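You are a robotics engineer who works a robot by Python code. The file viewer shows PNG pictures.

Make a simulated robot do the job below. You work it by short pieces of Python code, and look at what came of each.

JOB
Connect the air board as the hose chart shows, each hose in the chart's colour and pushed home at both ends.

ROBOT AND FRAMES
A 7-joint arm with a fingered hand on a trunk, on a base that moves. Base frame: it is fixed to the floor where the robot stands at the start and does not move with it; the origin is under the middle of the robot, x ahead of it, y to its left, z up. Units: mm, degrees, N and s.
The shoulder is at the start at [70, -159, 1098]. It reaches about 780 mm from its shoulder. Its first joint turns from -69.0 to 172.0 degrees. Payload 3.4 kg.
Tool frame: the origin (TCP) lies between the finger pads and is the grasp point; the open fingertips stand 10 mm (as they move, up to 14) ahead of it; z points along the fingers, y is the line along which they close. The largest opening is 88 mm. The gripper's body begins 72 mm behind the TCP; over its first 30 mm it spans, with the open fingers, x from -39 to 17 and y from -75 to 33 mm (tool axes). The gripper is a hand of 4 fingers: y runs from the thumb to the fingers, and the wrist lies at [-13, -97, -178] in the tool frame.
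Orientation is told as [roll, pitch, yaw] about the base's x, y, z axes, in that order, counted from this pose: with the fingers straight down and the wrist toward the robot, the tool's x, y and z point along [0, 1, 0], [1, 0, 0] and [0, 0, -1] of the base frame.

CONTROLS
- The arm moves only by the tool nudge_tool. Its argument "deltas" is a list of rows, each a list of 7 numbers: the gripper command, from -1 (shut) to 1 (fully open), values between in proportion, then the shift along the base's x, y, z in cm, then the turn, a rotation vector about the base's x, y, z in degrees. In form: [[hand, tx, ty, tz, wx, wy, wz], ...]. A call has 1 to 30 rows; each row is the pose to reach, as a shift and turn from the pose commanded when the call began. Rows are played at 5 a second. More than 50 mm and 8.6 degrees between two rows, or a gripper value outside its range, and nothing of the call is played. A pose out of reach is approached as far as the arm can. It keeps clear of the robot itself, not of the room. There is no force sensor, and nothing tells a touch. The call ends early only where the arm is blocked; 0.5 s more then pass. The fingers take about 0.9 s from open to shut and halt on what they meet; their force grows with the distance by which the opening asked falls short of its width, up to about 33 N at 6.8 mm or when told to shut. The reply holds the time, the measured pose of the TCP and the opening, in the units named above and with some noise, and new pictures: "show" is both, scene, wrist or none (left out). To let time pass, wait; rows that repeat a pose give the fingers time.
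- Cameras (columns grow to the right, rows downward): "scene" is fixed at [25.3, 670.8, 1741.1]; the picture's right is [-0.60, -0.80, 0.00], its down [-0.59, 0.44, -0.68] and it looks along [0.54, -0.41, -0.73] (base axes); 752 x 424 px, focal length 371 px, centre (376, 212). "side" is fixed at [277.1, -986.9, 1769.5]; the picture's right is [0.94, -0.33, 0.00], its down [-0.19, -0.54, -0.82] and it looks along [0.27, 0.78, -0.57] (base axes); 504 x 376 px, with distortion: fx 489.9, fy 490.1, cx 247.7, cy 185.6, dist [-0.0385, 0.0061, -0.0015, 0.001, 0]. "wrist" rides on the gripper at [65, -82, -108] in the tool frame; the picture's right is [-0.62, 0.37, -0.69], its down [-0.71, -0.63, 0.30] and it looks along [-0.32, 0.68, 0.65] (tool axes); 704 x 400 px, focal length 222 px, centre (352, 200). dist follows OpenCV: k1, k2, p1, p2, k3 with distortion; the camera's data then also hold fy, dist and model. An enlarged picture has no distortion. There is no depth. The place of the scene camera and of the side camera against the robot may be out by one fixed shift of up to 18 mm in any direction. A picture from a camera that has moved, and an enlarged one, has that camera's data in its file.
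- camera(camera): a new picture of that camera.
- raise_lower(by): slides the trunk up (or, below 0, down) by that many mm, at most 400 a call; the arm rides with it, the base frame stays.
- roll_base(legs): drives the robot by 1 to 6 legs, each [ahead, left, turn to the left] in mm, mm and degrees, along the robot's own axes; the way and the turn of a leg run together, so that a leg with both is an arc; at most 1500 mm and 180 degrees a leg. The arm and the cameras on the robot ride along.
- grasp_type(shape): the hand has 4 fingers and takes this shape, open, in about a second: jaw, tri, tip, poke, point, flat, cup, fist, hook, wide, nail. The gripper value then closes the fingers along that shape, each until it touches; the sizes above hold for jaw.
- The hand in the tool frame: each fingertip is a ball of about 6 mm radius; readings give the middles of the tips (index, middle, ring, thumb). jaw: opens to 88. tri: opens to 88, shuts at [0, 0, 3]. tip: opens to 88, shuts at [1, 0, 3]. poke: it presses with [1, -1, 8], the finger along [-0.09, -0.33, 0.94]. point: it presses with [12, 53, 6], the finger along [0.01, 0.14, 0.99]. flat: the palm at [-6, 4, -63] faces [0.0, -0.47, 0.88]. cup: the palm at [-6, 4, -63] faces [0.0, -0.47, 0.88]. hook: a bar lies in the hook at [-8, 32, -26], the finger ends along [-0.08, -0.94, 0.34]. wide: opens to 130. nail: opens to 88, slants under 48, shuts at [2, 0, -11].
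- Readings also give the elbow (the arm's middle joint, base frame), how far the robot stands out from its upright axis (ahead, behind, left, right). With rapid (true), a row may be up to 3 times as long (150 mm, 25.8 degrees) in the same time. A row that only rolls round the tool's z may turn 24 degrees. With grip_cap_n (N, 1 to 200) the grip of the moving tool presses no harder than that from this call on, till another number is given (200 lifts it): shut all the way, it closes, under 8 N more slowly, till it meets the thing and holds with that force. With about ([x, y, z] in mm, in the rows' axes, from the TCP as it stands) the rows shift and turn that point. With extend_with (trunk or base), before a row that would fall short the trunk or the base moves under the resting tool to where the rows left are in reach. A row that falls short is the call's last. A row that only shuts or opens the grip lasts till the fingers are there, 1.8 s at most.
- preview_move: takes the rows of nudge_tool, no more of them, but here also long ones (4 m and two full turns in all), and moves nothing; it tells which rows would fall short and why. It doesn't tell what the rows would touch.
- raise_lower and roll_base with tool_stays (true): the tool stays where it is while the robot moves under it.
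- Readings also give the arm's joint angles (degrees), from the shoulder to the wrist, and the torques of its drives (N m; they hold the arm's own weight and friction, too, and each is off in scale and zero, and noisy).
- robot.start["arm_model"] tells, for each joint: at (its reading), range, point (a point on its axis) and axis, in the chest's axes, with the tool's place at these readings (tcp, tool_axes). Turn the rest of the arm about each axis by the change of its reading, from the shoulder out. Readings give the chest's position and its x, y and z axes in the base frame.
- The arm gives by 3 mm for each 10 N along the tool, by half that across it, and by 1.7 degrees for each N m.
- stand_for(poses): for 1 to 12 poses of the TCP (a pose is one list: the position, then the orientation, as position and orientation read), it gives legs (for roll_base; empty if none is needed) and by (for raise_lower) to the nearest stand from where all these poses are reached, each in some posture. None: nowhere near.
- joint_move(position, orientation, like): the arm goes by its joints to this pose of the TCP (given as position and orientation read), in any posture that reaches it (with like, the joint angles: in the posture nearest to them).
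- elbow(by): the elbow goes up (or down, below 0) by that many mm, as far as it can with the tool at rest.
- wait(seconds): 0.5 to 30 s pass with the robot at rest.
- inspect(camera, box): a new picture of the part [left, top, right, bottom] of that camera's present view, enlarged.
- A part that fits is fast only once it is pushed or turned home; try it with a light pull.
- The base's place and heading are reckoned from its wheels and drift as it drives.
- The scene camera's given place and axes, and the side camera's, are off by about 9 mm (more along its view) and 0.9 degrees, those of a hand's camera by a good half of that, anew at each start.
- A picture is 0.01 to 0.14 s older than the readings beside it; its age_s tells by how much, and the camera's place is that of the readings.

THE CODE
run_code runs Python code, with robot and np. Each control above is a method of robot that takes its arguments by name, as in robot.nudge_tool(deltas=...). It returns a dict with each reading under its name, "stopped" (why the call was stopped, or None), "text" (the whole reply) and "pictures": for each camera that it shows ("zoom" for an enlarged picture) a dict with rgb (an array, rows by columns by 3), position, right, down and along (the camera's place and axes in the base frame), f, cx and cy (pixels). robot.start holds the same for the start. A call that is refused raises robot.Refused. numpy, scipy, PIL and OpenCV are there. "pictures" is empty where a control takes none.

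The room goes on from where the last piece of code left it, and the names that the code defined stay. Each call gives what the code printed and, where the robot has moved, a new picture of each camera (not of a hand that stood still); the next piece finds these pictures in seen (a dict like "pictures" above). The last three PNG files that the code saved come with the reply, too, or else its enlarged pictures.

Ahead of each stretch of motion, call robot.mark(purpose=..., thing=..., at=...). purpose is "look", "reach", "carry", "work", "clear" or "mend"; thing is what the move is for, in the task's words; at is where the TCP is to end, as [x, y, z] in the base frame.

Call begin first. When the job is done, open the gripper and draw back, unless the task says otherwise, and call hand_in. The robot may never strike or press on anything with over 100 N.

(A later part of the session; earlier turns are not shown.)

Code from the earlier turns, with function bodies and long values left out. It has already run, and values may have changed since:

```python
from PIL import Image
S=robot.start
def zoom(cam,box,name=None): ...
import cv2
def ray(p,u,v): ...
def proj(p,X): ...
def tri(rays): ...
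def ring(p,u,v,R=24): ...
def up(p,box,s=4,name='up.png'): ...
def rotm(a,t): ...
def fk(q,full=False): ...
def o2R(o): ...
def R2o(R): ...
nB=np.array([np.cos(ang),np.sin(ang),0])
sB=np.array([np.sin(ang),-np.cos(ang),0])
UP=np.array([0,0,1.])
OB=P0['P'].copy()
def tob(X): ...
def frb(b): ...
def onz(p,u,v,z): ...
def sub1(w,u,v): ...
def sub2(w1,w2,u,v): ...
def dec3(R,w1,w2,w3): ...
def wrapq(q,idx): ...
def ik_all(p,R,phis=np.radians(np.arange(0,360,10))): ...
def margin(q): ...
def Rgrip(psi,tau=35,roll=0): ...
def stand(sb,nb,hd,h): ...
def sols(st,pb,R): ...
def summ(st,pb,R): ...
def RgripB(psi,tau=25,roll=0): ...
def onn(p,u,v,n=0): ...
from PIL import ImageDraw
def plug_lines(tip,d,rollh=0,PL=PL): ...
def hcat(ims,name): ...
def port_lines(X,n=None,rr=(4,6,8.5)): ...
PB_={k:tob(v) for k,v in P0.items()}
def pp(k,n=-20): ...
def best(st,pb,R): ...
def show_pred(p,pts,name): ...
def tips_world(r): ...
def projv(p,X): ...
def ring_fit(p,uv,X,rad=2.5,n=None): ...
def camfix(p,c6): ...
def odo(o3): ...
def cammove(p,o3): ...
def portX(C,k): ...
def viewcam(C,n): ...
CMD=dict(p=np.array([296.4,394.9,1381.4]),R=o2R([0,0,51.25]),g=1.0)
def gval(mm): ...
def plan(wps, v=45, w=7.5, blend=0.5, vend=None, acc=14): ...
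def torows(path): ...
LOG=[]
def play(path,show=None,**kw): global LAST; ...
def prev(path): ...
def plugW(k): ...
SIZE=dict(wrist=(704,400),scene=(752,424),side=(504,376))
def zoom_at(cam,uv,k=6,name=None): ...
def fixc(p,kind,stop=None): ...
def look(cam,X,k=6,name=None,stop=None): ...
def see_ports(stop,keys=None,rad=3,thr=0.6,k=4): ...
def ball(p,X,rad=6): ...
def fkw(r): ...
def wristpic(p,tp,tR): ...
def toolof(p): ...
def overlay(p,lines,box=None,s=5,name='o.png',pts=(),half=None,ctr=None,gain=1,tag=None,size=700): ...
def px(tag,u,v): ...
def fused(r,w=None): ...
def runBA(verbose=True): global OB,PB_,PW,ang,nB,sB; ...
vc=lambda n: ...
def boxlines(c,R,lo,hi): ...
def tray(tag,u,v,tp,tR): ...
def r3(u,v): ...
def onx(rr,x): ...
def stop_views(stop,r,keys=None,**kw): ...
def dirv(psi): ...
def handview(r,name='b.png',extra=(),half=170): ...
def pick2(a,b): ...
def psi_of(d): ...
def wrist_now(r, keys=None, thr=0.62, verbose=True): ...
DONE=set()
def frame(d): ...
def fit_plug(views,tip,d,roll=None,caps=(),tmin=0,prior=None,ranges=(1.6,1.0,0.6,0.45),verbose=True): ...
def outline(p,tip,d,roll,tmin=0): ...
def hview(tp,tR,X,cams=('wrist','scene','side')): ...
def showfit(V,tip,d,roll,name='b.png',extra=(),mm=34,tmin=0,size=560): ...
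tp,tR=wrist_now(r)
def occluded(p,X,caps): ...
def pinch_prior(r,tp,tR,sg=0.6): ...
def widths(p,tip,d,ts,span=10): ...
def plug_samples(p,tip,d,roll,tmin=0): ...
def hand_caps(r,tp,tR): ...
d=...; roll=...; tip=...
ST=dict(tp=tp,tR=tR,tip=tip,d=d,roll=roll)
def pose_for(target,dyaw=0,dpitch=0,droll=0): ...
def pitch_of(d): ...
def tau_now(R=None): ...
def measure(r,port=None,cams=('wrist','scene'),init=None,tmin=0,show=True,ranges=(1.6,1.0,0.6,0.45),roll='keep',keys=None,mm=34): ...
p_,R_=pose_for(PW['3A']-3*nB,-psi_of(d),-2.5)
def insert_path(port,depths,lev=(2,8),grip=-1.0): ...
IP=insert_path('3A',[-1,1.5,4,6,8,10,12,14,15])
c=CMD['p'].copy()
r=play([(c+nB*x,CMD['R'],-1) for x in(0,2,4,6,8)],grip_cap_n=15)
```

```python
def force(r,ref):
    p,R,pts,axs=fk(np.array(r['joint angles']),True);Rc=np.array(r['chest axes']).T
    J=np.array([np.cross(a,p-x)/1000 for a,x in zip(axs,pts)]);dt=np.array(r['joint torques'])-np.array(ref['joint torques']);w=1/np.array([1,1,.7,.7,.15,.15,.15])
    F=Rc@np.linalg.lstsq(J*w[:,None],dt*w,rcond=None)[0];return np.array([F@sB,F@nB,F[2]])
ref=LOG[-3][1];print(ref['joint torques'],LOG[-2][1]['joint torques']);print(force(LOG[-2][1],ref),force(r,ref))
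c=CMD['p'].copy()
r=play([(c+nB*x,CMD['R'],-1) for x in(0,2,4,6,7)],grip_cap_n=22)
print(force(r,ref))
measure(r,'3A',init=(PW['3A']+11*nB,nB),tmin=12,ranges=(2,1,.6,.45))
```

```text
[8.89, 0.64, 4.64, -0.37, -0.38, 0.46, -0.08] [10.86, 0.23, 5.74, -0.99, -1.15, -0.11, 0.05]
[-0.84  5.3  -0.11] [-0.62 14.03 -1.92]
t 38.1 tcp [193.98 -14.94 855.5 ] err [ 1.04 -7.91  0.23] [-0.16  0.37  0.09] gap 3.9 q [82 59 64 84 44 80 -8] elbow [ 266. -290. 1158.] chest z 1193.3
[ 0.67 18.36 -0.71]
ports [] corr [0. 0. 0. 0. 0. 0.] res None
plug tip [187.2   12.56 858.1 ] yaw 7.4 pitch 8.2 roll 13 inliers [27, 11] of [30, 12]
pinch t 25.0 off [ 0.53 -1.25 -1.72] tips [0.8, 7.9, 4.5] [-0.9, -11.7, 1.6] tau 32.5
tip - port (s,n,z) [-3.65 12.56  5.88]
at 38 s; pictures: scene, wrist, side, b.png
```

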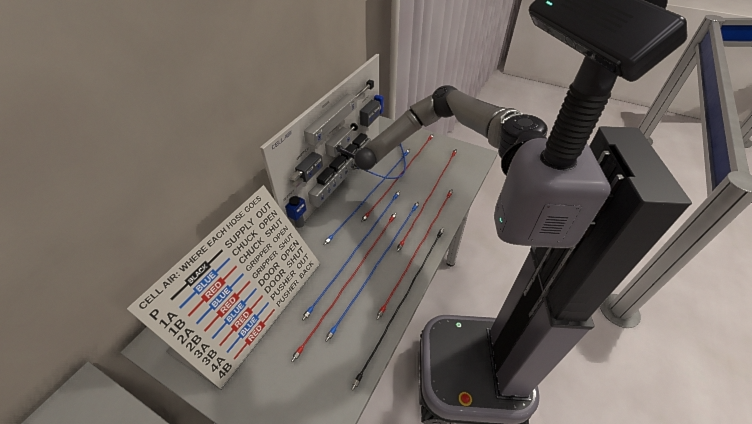

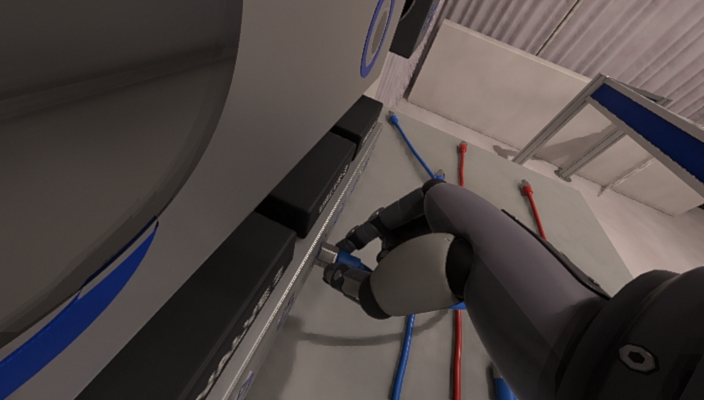

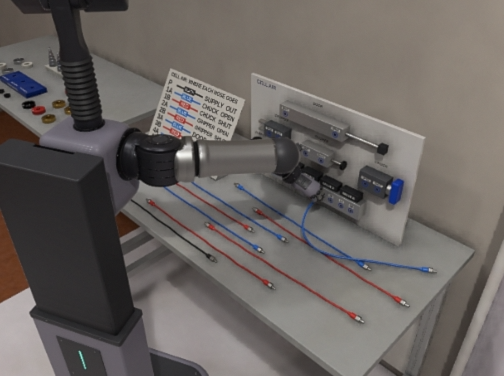

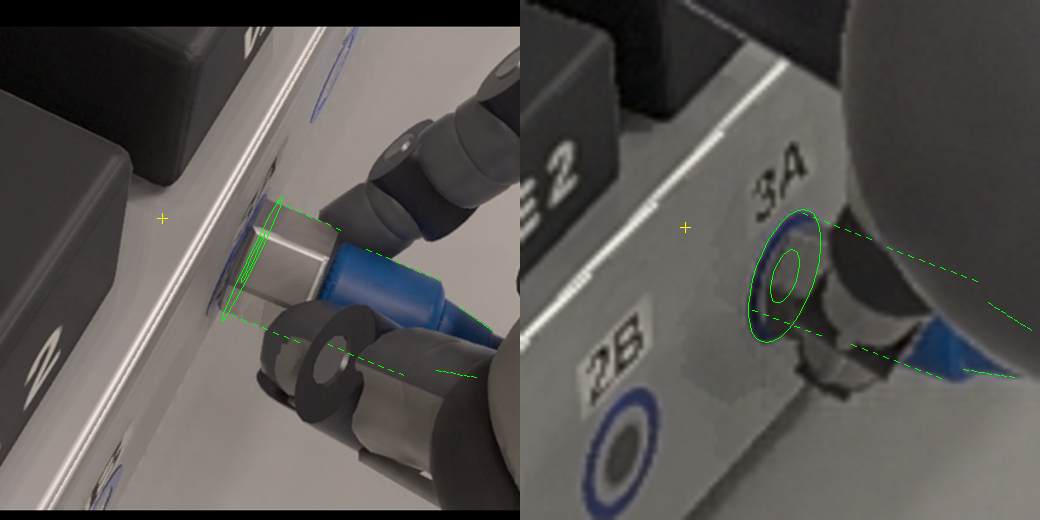

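```python
c=CMD['p'].copy()
r=play([(c-nB*x,CMD['R'],-1) for x in(4,8,11,12)])
print(force(r,ref),r['fingertips'])
def edgeview(r,port,name='b.png',cams=('wrist','scene'),mm=24):
    tp,tR=wrist_now(r,verbose=False);V=hview(tp,tR,PW[port]-8*nB,cams)
    hcat([overlay(p,[],name=None,pts=[PW[port]],ctr=PW[port]-8*nB,half=mm*p['f']/((PW[port]-p['position'])@p['along']),gain=1.5,size=480) for p in V],name)
edgeview(r,'3A')
```

```text
t 39.2 tcp [191.73 -18.18 855.4 ] err [-1.22  0.85  0.13] [0.   0.   0.29] gap 3.9 q [82 60 64 86 43 81 -6] elbow [ 268. -294. 1158.] chest z 1192.5
[ 2.12 -0.22  0.65] [[0.8, 7.9, 4.5], [-7.6, -1.6, -48.6], [-20.8, -3.7, -55.5], [2.9, -11.1, 1.8]]
at 39 s; pictures: scene, wrist, side, b.png
```

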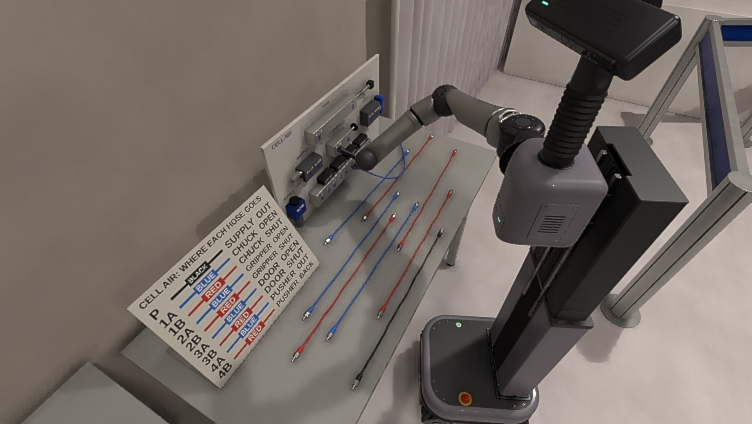

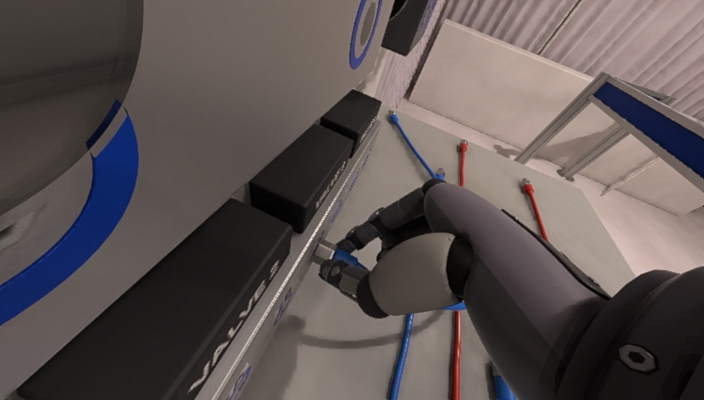

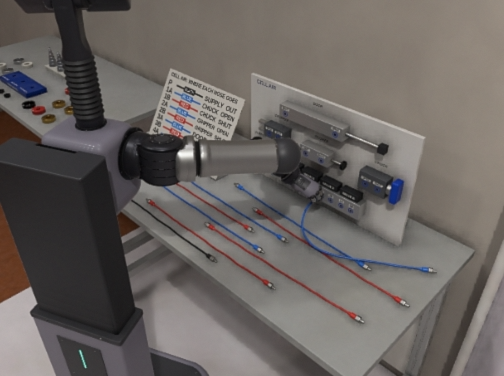

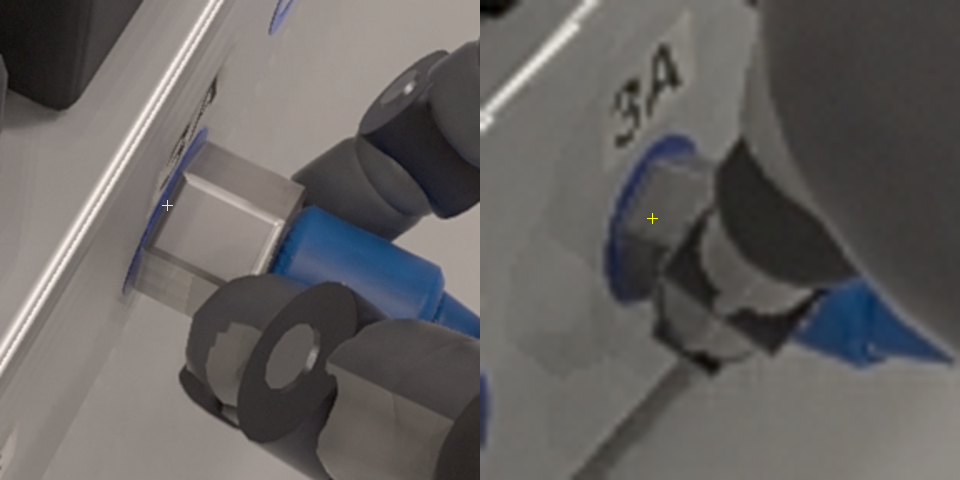

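```python
c=CMD['p'].copy()
r=play([(c-nB*x,CMD['R'],-1) for x in(2,3.5)])
print(force(r,ref),r['fingertips'])
edgeview(r,'3A')
```

```text
t 40.0 tcp [192.53 -18.58 853.3 ] err [-0.41  3.96 -1.97] [ 0.04 -0.09  0.39] gap 3.8 q [82 60 64 87 42 81 -6] elbow [ 271. -294. 1160.] chest z 1193.3
[ 2.09 -7.64  1.51] [[1.0, 7.0, 3.6], [-7.6, -1.6, -48.6], [-20.8, -3.7, -55.5], [5.4, -12.1, 1.5]]
at 40 s; pictures: scene, wrist, side, b.png
```

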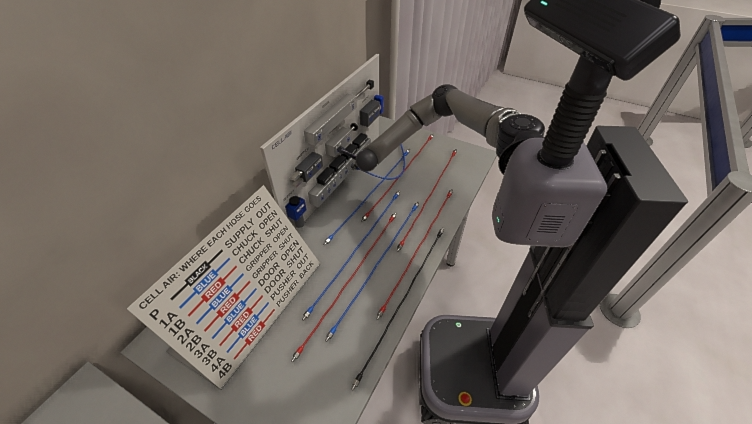

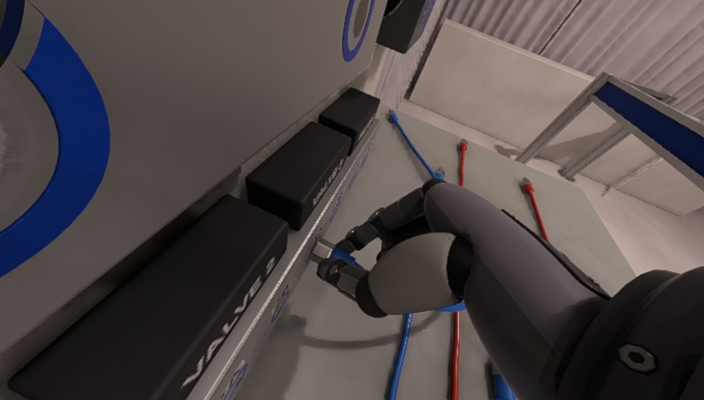

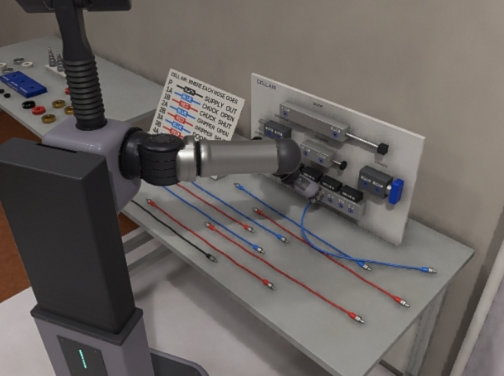

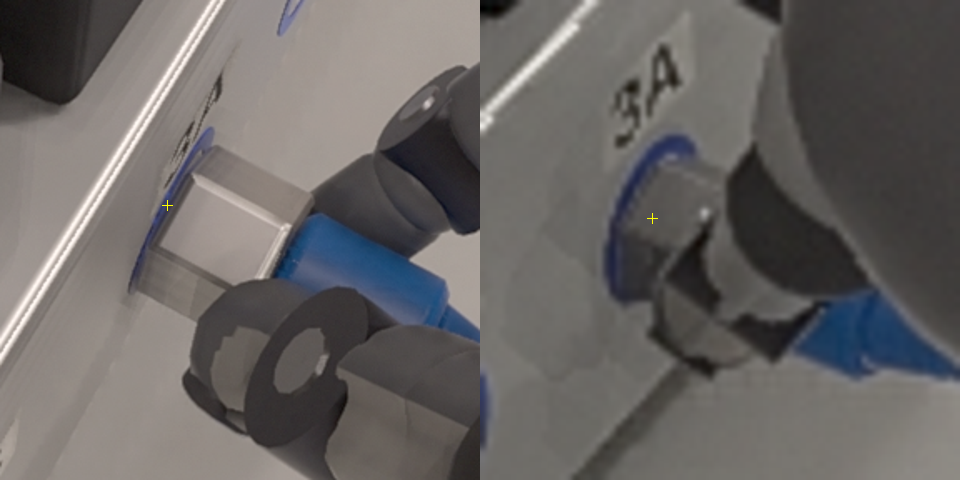

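```python
DONE.add('3A')
TZ=787.8
def locate(guess_tip,psi,cams=('scene','side'),show=True,free=False,ranges=(3,2,1.2,.7,.5),name='a.png'):
    d0=dirv(psi);V=[look(c,guess_tip-22*d0,6) for c in cams]
    pr=None if free else (lambda t,d:np.array([((t-26*d)[2]-TZ)/0.3,d[2]/0.03]))
    tip,d,rl=fit_plug(V,guess_tip,d0,None,(),prior=pr,ranges=ranges)
    if show: showfit(V,tip,d,rl,name,size=480,mm=45)
    return tip,d
tipN,dN=locate(plugW('R1L'),90)
def ortho(name='o.png',z=TZ-3,cams=('scene','side'),srange=(-560,660),nrange=(-450,120),res=1.2,k=2):
    Sg,Ng=np.meshgrid(np.arange(*srange,res),np.arange(nrange[1],nrange[0],-res));X=OB+Sg[...,None]*sB+Ng[...,None]*nB+z*UP;ims=[]
    for c in cams:
        base=fixc(S['pictures'][c],c);base['dist']=None;U=projv(base,X);lo=U.reshape(-1,2).min(0);hi=U.reshape(-1,2).max(0);W,Hh=SIZE[c]
        lo=np.maximum(lo,0);hi=np.minimum(hi,[W,Hh]);im=np.zeros(X.shape[:2]+(3,),np.uint8);bw,bh=W/k/1.3,Hh/k/1.3
        for x0 in np.arange(lo[0],hi[0],bw*.9):
            for y0 in np.arange(lo[1],hi[1],bh*.9):
                x1,y1=min(x0,W-bw),min(y0,Hh-bh)
                p=fixc(zoom(c,[int(x1),int(y1),int(x1+bw),int(y1+bh)]),c);Uz=(projv(p,X)-.5).astype(np.float32)
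                m=(Uz[...,0]>2)&(Uz[...,0]<W-3)&(Uz[...,1]>2)&(Uz[...,1]<Hh-3)&(im.sum(-1)==0)
                im[m]=cv2.remap(p['rgb'],Uz[...,0],Uz[...,1],cv2.INTER_LINEAR)[m]
        im=Image.fromarray((255*(im/255.)**(1/1.3)).astype(np.uint8));dr=ImageDraw.Draw(im)
        for s_ in range(int(np.ceil(srange[0]/100))*100,srange[1],100):
            for n_ in range(int(np.ceil(nrange[0]/100))*100,nrange[1],100):
                x,y=(s_-srange[0])/res,(nrange[1]-n_)/res;dr.line([x-3,y,x+3,y],fill=(255,255,0));dr.line([x,y-3,x,y+3],fill=(255,255,0))
                if n_==-400: dr.text((x+3,y+3),str(s_),fill=(255,255,0))
                if s_==int(np.ceil(srange[0]/100))*100: dr.text((x+3,y-12),str(n_),fill=(0,255,255))
        ims.append(im)
    o=Image.new('RGB',(ims[0].width,ims[0].height*len(ims)));[o.paste(i,(0,j*i.height)) for j,i in enumerate(ims)];o.save(name)
ortho()
```

```text
plug tip [  22.78 -139.88  789.04] yaw 91.6 pitch 3.6 roll -0 inliers [31, 42] of [40, 46]
at 40 s; pictures: a.png, o.png
```

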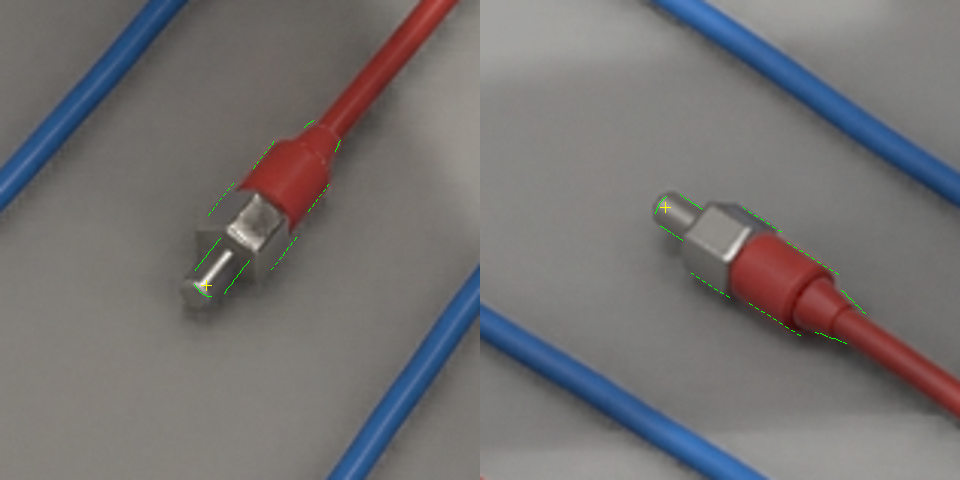

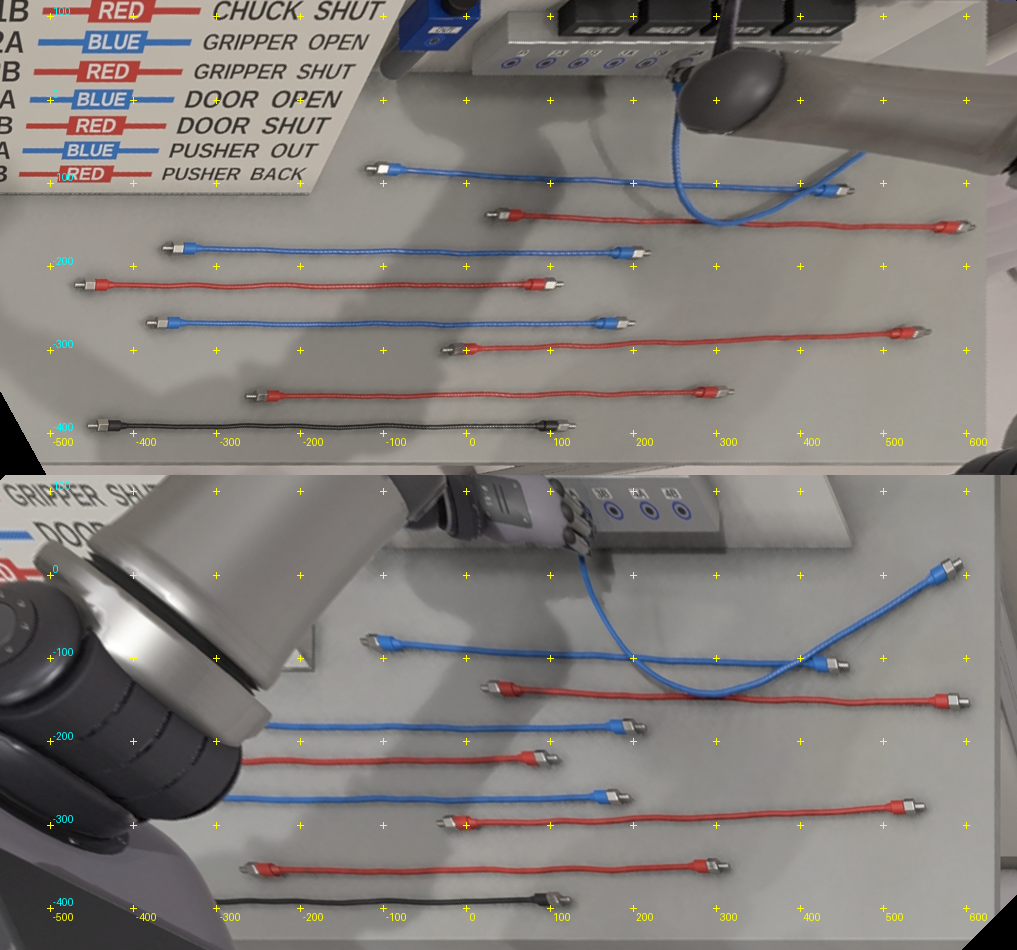

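```python
PIN=np.array([1,-1.0,3.0])
def grasp_pose(tip,psi,tau=42,B=False,t=30,dz=0.3,dpsi=0):
    R=(RgripB if B else Rgrip)(psi+dpsi,tau);G=tip-t*dirv(psi);G[2]=TZ+dz;return G-R@PIN,R
def release_rows(open_mm=22,back=3):
    return [(CMD['p']+back*nB,CMD['R'],gval(open_mm))]
def retreat_wp(dist=35,open_mm=22): return (CMD['p']+dist*(0.75*UP-0.66*nB),CMD['R'],gval(open_mm),20)
robot.mark(purpose='clear',thing='blue hose in port 3A',at=retreat_wp()[0].tolist())
r=play(release_rows(24));print(r['fingertips'])
g,Rg=grasp_pose(plugW('R1L'),90.5)
robot.mark(purpose='reach',thing='red hose, left plug',at=g.tolist())
path=plan([retreat_wp(35,24),(frb([110,-120,885]),Rgrip(45,38),gval(30)),(g+40*UP,Rg,gval(30)),(g+14*UP,Rg,gval(30),20),(g,Rg,gval(30),10)])
r=play(path);print(r['fingertips'])
if abs(r['fingertips'][0][1]-21)<4:
    r=play([(CMD['p'],CMD['R'],-1.0)],grip_cap_n=8);print(r['fingertips'])
tp,tR=handview(r,half=180)
```

```text
t 40.8 tcp [194.47 -19.86 854.6 ] err [ 1.52 -0.32 -0.67] [0.   0.   0.09] gap 16.6 q [82 60 64 87 43 81 -6] elbow [ 270. -292. 1161.] chest z 1193.2
[[1.7, 11.7, 4.3], [-6.7, -2.1, -48.1], [-20.9, -3.6, -53.5], [4.0, -16.8, 2.8]]
t 45.1 tcp [  52.6  -138.94  789.7 ] err [-1.7  -1.02  0.04] [-0.22  0.22 -0.04] gap 27.3 q [ 67  75  61 100 -53  18  12] elbow [ 332. -346. 1138.] chest z 1189.7
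[[0.4, 20.7, 4.1], [-7.4, -2.1, -40.8], [-20.7, -5.8, -45.9], [0.4, -20.7, 3.0]]
t 46.0 tcp [  52.92 -139.21  789.5 ] err [-1.39 -1.29 -0.16] [-0.22  0.22 -0.04] gap 4.9 q [ 67  75  61 100 -53  18  12] elbow [ 333. -345. 1140.] chest z 1189.7
[[0.8, 10.4, 5.4], [-7.4, -2.1, -40.8], [-20.7, -5.8, -45.9], [0.4, -14.7, 2.8]]
at 46 s; pictures: scene, wrist, side, b.png
```

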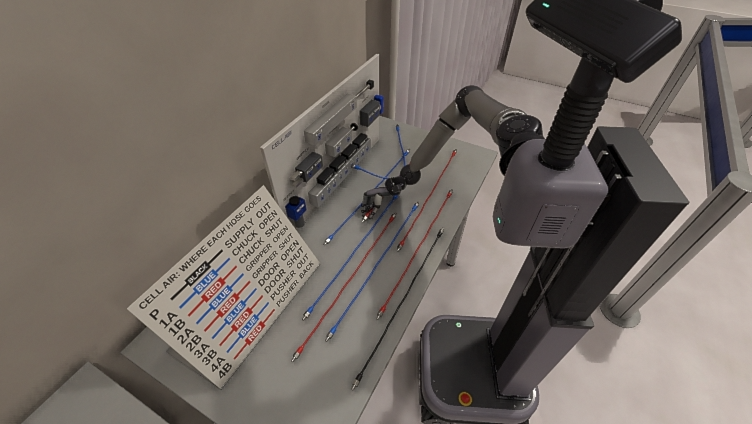

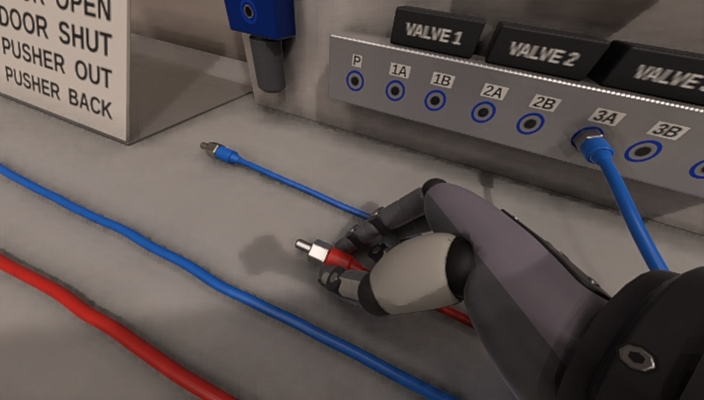

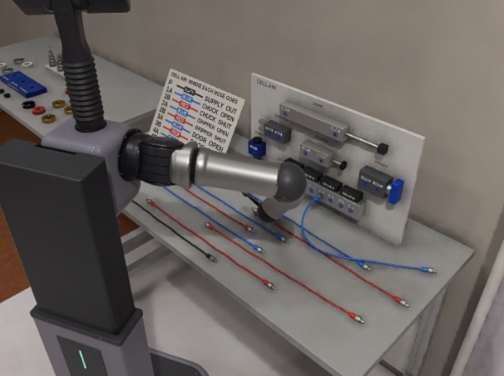

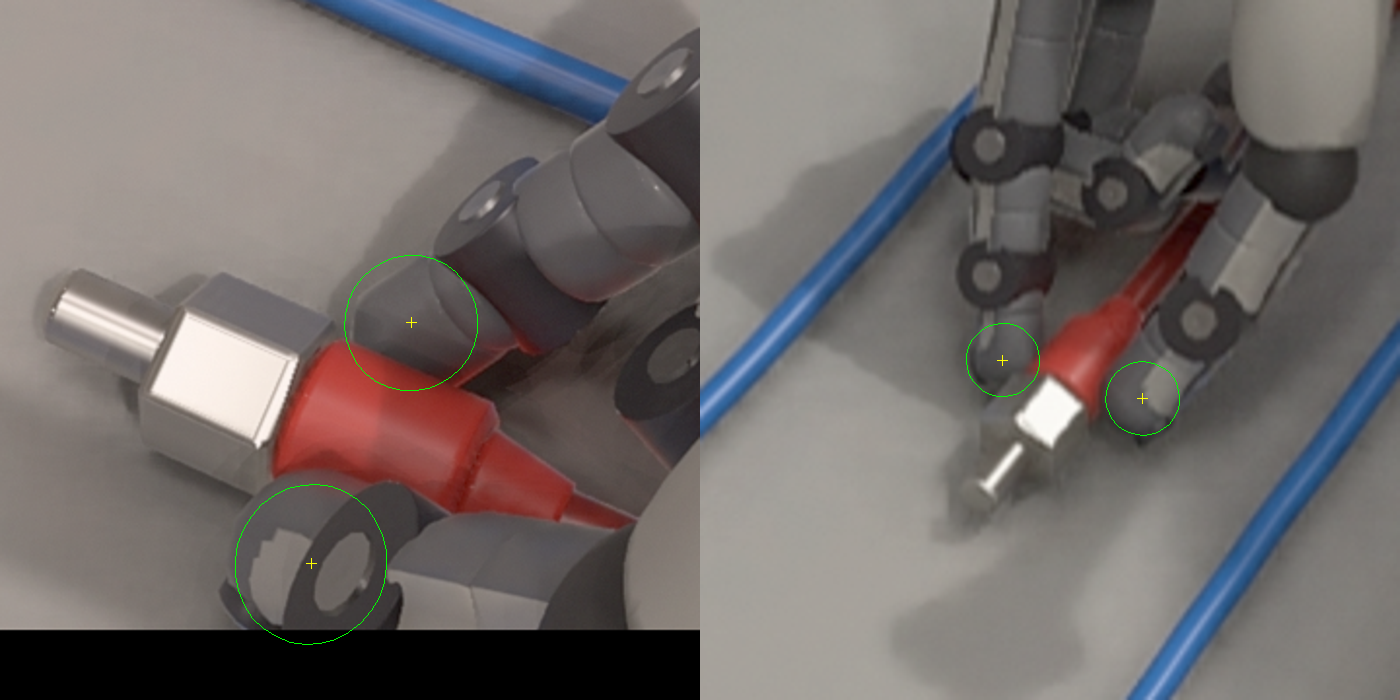

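```python
PINC=np.array([1,-2.5,3.7])
def pre_pose(port,R,gap=18,t=28.5): return PW[port]-(gap+t)*nB-R@PINC
def measure0(r,port,cams=('wrist','scene'),pitches=(-6,2,10,18),ts=(27,29.5),show=True,keys=None):
    tp,tR=wrist_now(r,keys);m=tp+tR@PINC;y=tR[:,1];h=nB-y*(y@nB);h/=np.linalg.norm(h);ax=y*np.sign(y@sB)
    V=hview(tp,tR,m+14*h,cams);caps=hand_caps(r,tp,tR);pr=pinch_prior(r,tp,tR,1.0);best=None
    import io,contextlib
    for pi in pitches:
        for t in ts:
            d0=rotm(ax,np.radians(pi))@h;buf=io.StringIO()
            try:
                with contextlib.redirect_stdout(buf): o=fit_plug(V,m+t*d0,d0,15,caps,prior=pr,ranges=(2.2,1.4,.8,.5))
            except Exception as ex: continue
            sc_=sum(eval(buf.getvalue().split('inliers')[1].split('of')[0]))
            if best is None or sc_>best[0]: best=(sc_,o)
    tip,d,rl=fit_plug(V,*best[1][:2],None,caps,prior=pr,ranges=(1.0,.6,.45))
    ST.update(tp=tp,tR=tR,tip=tip,d=d,roll=rl,V=V)
    print('pinch t %.1f off'%((tip-m)@d),tR.T@(tip+d*((m-tip)@d)-m),'tips',r['fingertips'][0],r['fingertips'][3],'tau %.1f'%abs(tauof()))
    print('tip - port (s,n,z)',tob(tip)-PB_[port])
    if show: showfit(V,tip,d,rl,size=520,extra=port_lines(PW[port],rr=(3.6,9)))
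def tauof(): R=CMD['R'];return np.degrees(np.arcsin(R[:,2]@nB))
Ri=Rgrip(0,34);tgt=pre_pose('1B',Ri)
robot.mark(purpose='carry',thing='red hose to port 1B',at=tgt.tolist())
path=plan([(CMD['p']+30*UP,CMD['R'],-1,15),(frb([66,-118,862]),Rgrip(42,37),-1),(tgt-22*nB+4*UP,Rgrip(4,34),-1),(tgt,Ri,-1,15)],v=28,w=6.5)
r=play(path)
measure0(r,'1B')
```

```text
t 50.5 tcp [ 78.49 -48.72 853.6 ] err [ 1.05  0.68 -1.13] [-0.09 -0.04 -0.04] gap 9.5 q [79 47 69 89 43 93  2] elbow [ 210. -271. 1143.] chest z 1193.3
ports ['1B', '2A', '1A', '2B', 'P'] corr [ 0.33  0.49 -0.21  0.08  0.04 -0.04] res 1.4315149470794495
plug tip [ 70.88 -19.61 862.58] yaw 8.4 pitch 22.2 roll 53 inliers [48, 23] of [53, 27]
pinch t 28.8 off [ 0.07 -0.16 -0.46] tips [0.9, 8.5, 2.9] [0.4, -15.0, 2.0] tau 34.0
tip - port (s,n,z) [ -4.06 -19.61  10.36]
at 51 s; pictures: scene, wrist, side, b.png
```

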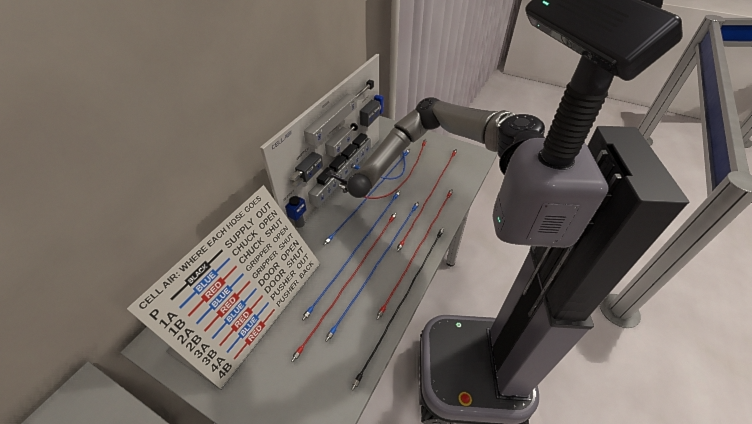

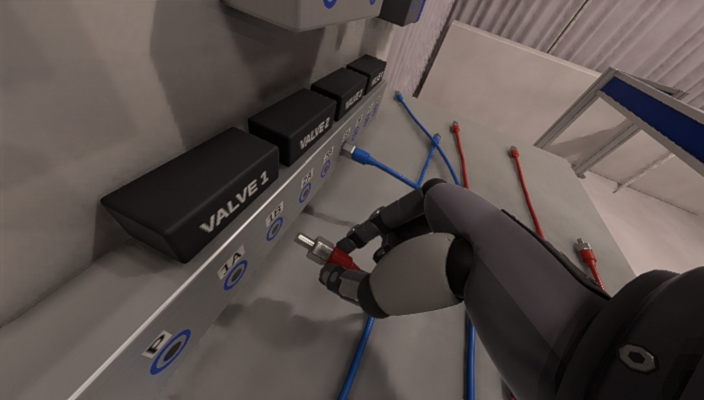

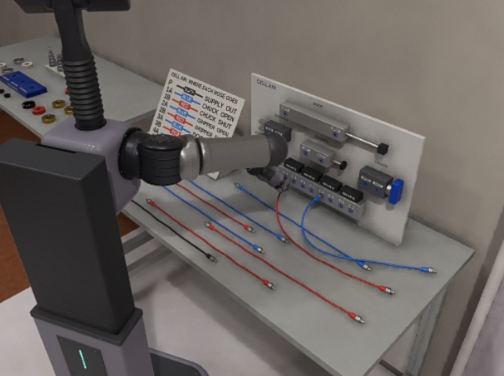

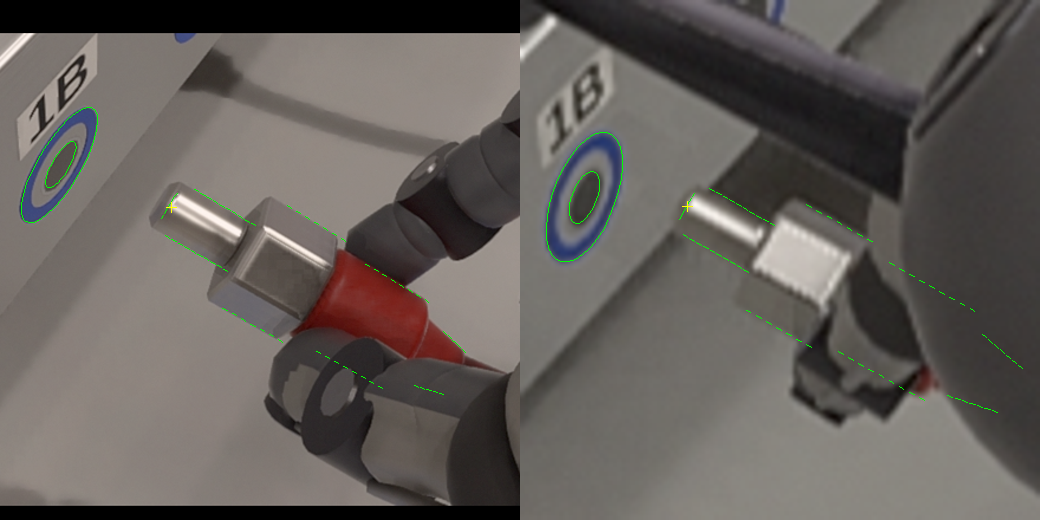

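```python
_ps=plug_samples
def plug_samples(p,tip,d,roll,tmin=0):
    out=_ps(p,tip,d,roll,tmin)
    a,b=frame(d);v=p['position']-(tip-20*d);vp=v-d*(v@d);vp/=np.linalg.norm(vp);sd=np.cross(d,vp);ca=(v@d)/np.linalg.norm(v)
    hv=[np.cos(np.radians(roll+60*i))*a+np.sin(np.radians(roll+60*i))*b for i in range(6)]
    fr=sorted(range(6),key=lambda i:-(hv[i]+hv[(i+1)%6])@vp)[:2]
    for i in fr:
        for f in(.25,.5,.75):
            e=hv[i]*f+hv[(i+1)%6]*(1-f);tg=hv[i]-hv[(i+1)%6]
            if ca>0.12: out.append((tip-23.6*d+7.9*e,tg,'hexr',24))
            if ca<-0.12: out.append((tip-12.4*d+7.9*e,tg,'hexr',12))
    if ca<0.12:
        for x in np.radians([-40,-20,0,20,40]): out.append((tip-24.2*d+6.1*(np.cos(x)*vp+np.sin(x)*sd),-np.sin(x)*vp+np.cos(x)*sd,'slf',24))
    return [o for o in out if o[3]>=tmin]
def strips(V,tip,d,name='a.png'):
    ims=[widths(p,tip,d,0).resize((840,300)) for p in V];o=Image.new('RGB',(840,300*len(ims)));[o.paste(i,(0,300*k)) for k,i in enumerate(ims)];o.save(name)
V=ST['V'];caps=hand_caps(r,ST['tp'],ST['tR']);pr=pinch_prior(r,ST['tp'],ST['tR'],1.0)
for dt in(0,1.2,2):
    tip,d,rl=fit_plug(V,ST['tip']+dt*ST['d'],ST['d'],None,caps,prior=pr,ranges=(1.0,.7,.5,.4))
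strips(V,tip,d)
```

```text
plug tip [ 71.99 -18.66 860.67] yaw 3.9 pitch 15.0 roll -5 inliers [52, 24] of [55, 27]
plug tip [ 71.64 -17.39 861.43] yaw 6.1 pitch 18.2 roll -5 inliers [60, 22] of [61, 28]
plug tip [ 71.63 -17.39 861.44] yaw 6.0 pitch 18.0 roll -4 inliers [60, 26] of [61, 28]
at 51 s; pictures: a.png
```

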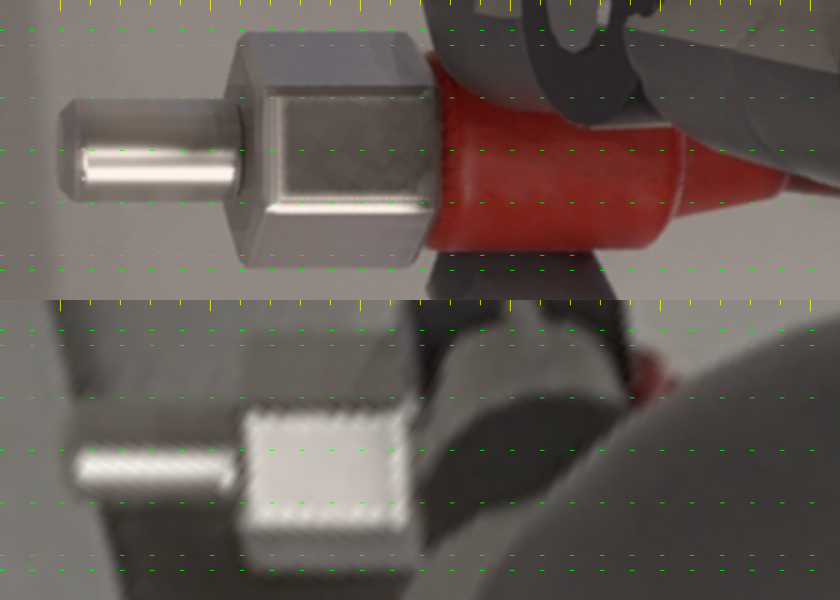

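```python
ST.update(tip=tip,d=d,roll=rl)
def measure(r,port,cams=('wrist','scene'),show=True,tmin=0,init=None,keys=None,quiet=False):
    tp,tR=wrist_now(r,keys)
    if init is None: t0=tp+tR@(ST['tR'].T@(ST['tip']-ST['tp']));d0=tR@ST['tR'].T@ST['d']
    else: t0,d0=init
    V=hview(tp,tR,t0-14*d0,cams);caps=hand_caps(r,tp,tR);pr=pinch_prior(r,tp,tR,1.2);m=tp+tR@PINC
    tip,d,rl=multi_fit(V,[(m+rotm(sB,np.radians(a))@(t0+dt*d0-m),rotm(sB,np.radians(a))@d0) for a in(-4,0,4) for dt in(-.8,.8)],ST['roll'],caps,pr,tmin,(1.3,.8,.5,.4))
    ST.update(tp=tp,tR=tR,tip=tip,d=d,roll=rl,V=V)
    print('pinch t %.1f off'%((tip-m)@d),tR.T@(tip+d*((m-tip)@d)-m),'tau %.1f'%tauof(),'| tip - port (s,n,z)',tob(tip)-PB_[port])
    if show: showfit(V,tip,d,rl,size=480,mm=30,tmin=tmin,extra=port_lines(PW[port],rr=(3.6,9)))
import io,contextlib
def multi_fit(V,inits,roll,caps,pr,tmin,ranges):
    R_=[]
    for t0,d0 in inits:
        buf=io.StringIO()
        try:
            with contextlib.redirect_stdout(buf): o=fit_plug(V,t0,d0,roll,caps,tmin=tmin,prior=pr,ranges=ranges)
        except Exception as ex: continue
        R_.append((sum(eval(buf.getvalue().split('inliers')[1].split('of')[0])),o,buf.getvalue()))
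    R_.sort(key=lambda x:-x[0])
    for x in R_[:2]: print(x[2],end='')
    return R_[0][1]
p_,R_=pose_for(PW['1B']-2.5*nB,-5.5,-1.5)
r=play(plan([(p_,R_,-1)],v=8))
measure(r,'1B')
```

```text
t 53.0 tcp [ 78.34 -34.72 847.6 ] err [0.61 0.38 1.25] [-0.06 -0.01  0.06] gap 6.8 q [77 42 70 80 48 93  1] elbow [ 191. -268. 1133.] chest z 1193.3
ports [] corr [0. 0. 0. 0. 0. 0.] res None
plug tip [ 74.84  -3.48 854.65] yaw 2.0 pitch 19.7 roll 2 inliers [60, 18] of [62, 21]
plug tip [ 74.84  -3.5  854.63] yaw 2.2 pitch 19.9 roll 1 inliers [60, 18] of [62, 20]
pinch t 30.4 off [ 0.06  0.02 -0.28] tau 32.3 | tip - port (s,n,z) [-0.11 -3.48  2.42]
at 53 s; pictures: scene, wrist, side, b.png
```

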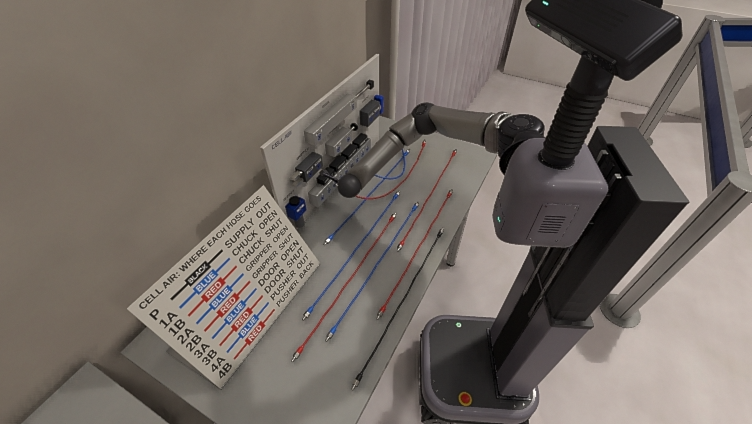

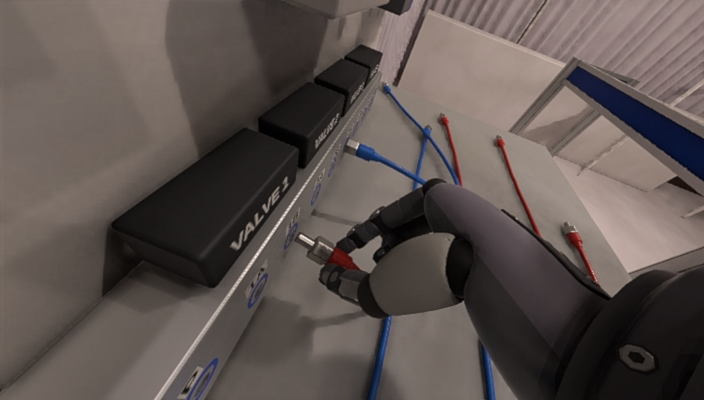

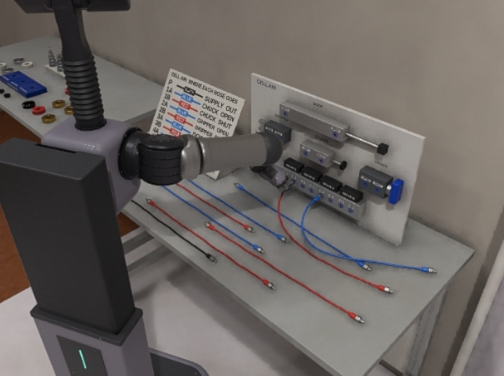

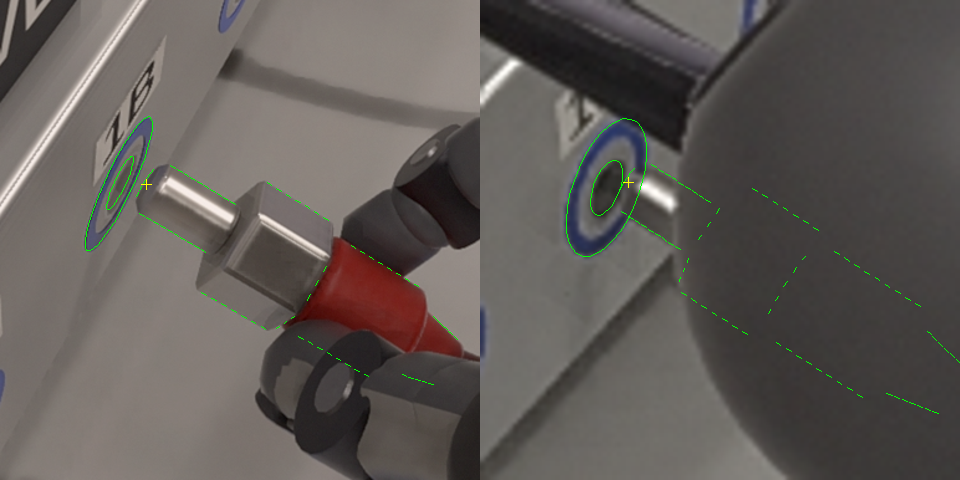

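```python
def feed_path(port,final=7.0):
    tip,d=ST['tip'],ST['d'];m=ST['tp']+ST['tR']@PINC;t=(tip-m)@d;m0=tip-t*d;a=np.degrees(np.arccos(d@nB));out=[]
    steps=[(-2,1),(0.5,1),(2,1),(3,.68),(4,.38),(5.5,.12),(final,0)] if a>9 else [(-1.5,1),(1,1),(3,.8),(5,.4),(final,0)]
    for dp,k in steps:
        dk=d*k+nB*(1-k);dk/=np.linalg.norm(dk);out.append((CMD['p']+(PW[port]-(t-dp)*dk-m0),CMD['R'],-1.0))
    return out
robot.mark(purpose='work',thing='red hose into port 1B',at=(PW['1B']-18*nB).tolist())
ref=dict(r)
r=play(feed_path('1B'));print('F',force(r,ref))
edgeview(r,'1B')
```

```text
t 55.0 tcp [ 77.18 -28.03 853.6 ] err [ 0.32 -1.6  -0.57] [-0.03  0.21 -0.04] gap 7.5 q [78 42 71 78 48 92 -1] elbow [ 188. -263. 1135.] chest z 1193.3
F [-0.46  3.22  1.44]
at 55 s; pictures: scene, wrist, side, b.png
```

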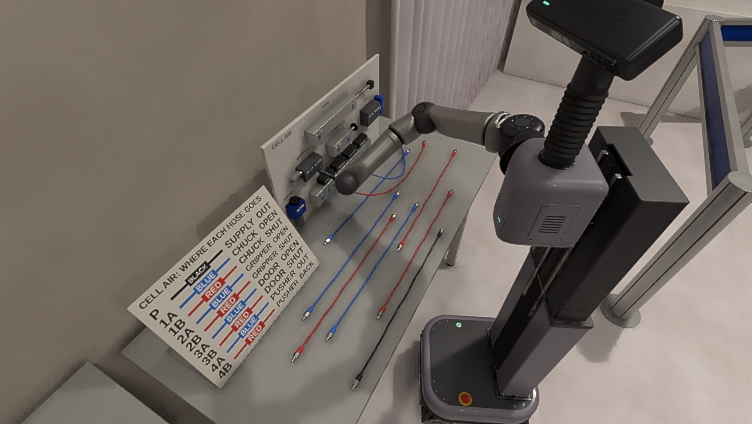

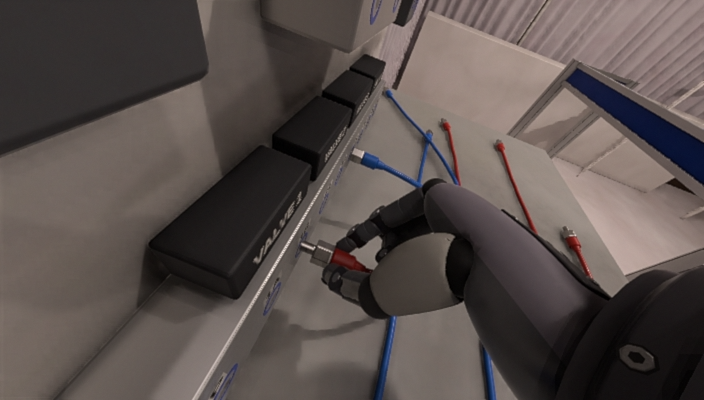

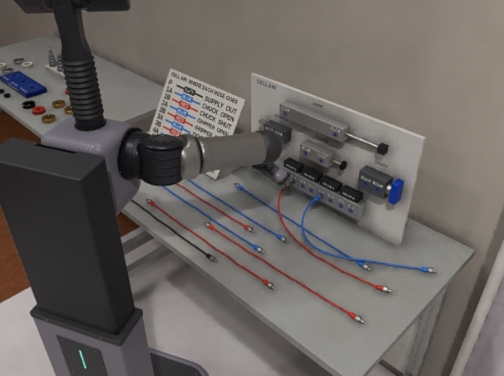

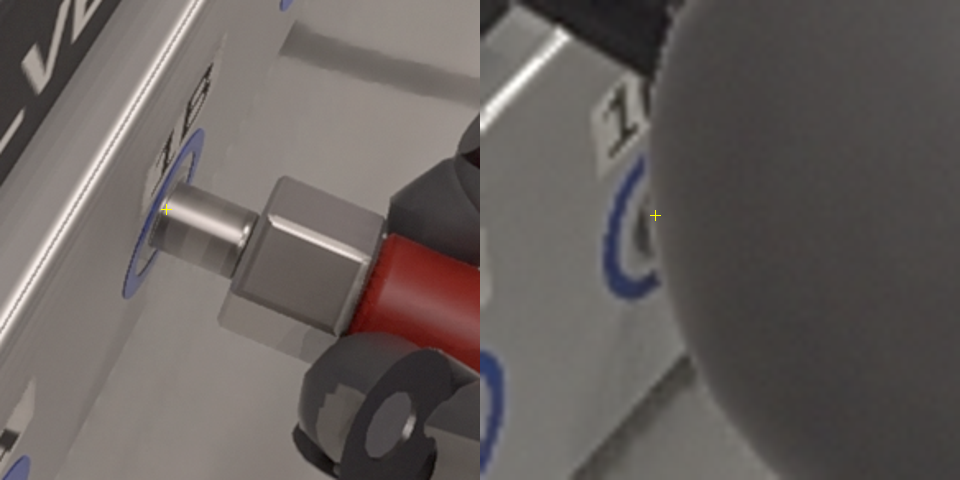

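```python
def push(dist=16,cap=20):
    c=CMD['p'].copy();r=play([(c+nB*x,CMD['R'],-1) for x in np.r_[0.5,np.linspace(0,dist,7)[1:]]],grip_cap_n=cap);print('F',force(r,ref));return r
def pull(dist=15):
    c=CMD['p'].copy();r=play([(c-nB*x,CMD['R'],-1) for x in np.array([.35,.7,.9,1])*dist]);print('F',force(r,ref));return r
r=push(16)
edgeview(r,'1B',cams=('wrist','side'))
```

```text
t 57.1 tcp [ 76.78 -17.03 857.8 ] err [-0.07 -6.6   3.63] [-0.06 -0.01 -0.24] gap 4.2 q [78 40 71 74 49 91 -3] elbow [ 182. -262. 1139.] chest z 1193.5
F [-1.69 15.26 -6.2 ]
at 57 s; pictures: scene, wrist, side, b.png
```

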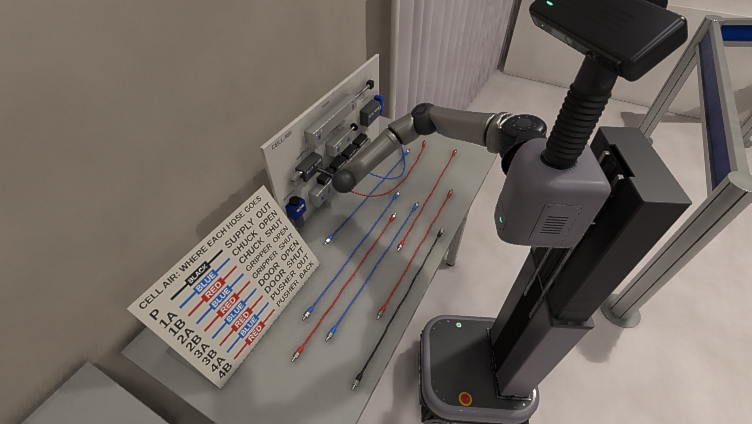

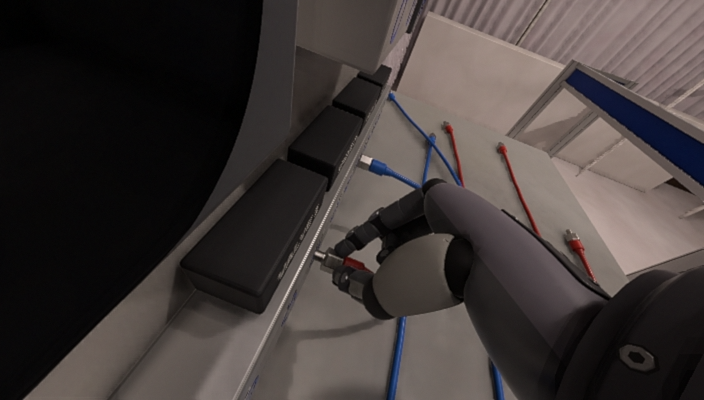

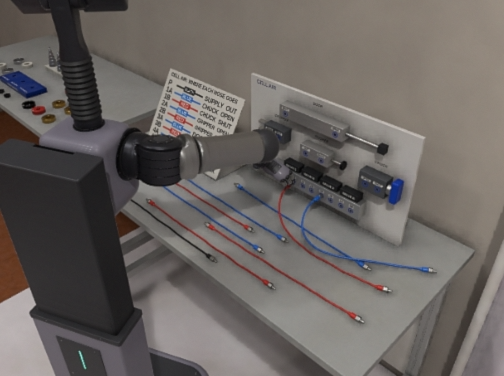

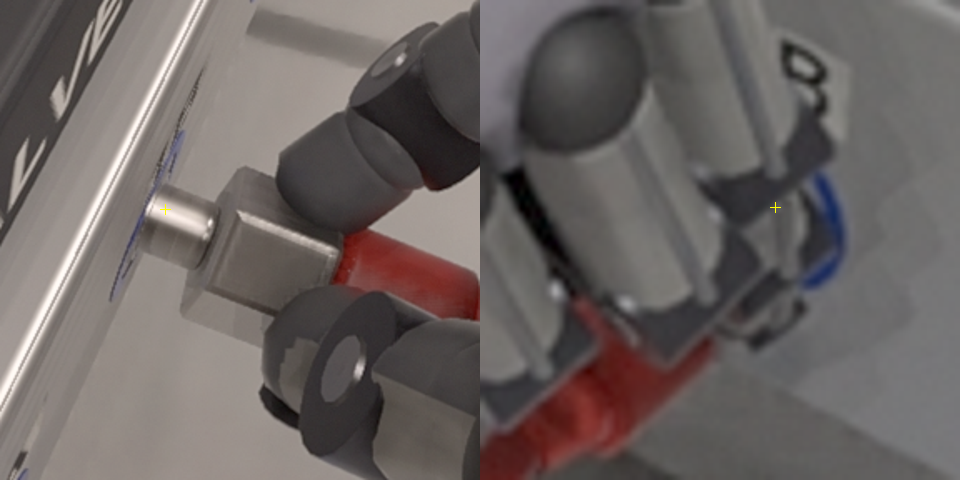

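```python
print(r['fingertips'])
tp,tR=wrist_now(r);V=hview(tp,tR,PW['1B']-12*nB,('wrist','side'));caps=hand_caps(r,tp,tR)
inpr=lambda port:(lambda t,d:np.r_[(t+d*((PW[port]-t)@nB)/(d@nB)-PW[port])[[0,1,2]]/0.6])
ini=[]
for pi in(0,8,16):
    for dp in(4,6):
        d0=rotm(sB,np.radians(pi))@nB;ini.append((PW['1B']+dp*d0,d0))
tip,d,rl=multi_fit(V[:1],ini,None,caps,inpr('1B'),7,(1.6,1,.6,.45))
f=tp+np.array(r['fingertips'])@tR.T
for i in(0,3): print(tob(f[i])-PB_['1B'])
showfit(V,tip,d,rl,size=600,mm=36,tmin=7)
```

```text
[[1.4, 6.7, 4.3], [-7.1, -2.1, -49.7], [-20.2, -3.7, -55.4], [-5.8, -8.8, 1.7]]
ports [] corr [0. 0. 0. 0. 0. 0.] res None
plug tip [ 73.72   7.2  852.14] yaw 2.4 pitch 3.9 roll 54 inliers [35] of [35]
plug tip [ 73.75   7.19 852.08] yaw 2.3 pitch 3.7 roll 55 inliers [34] of [34]
[  9.03 -13.14   1.66]
[ -7.13 -19.03  -0.06]
at 57 s; pictures: b.png
```

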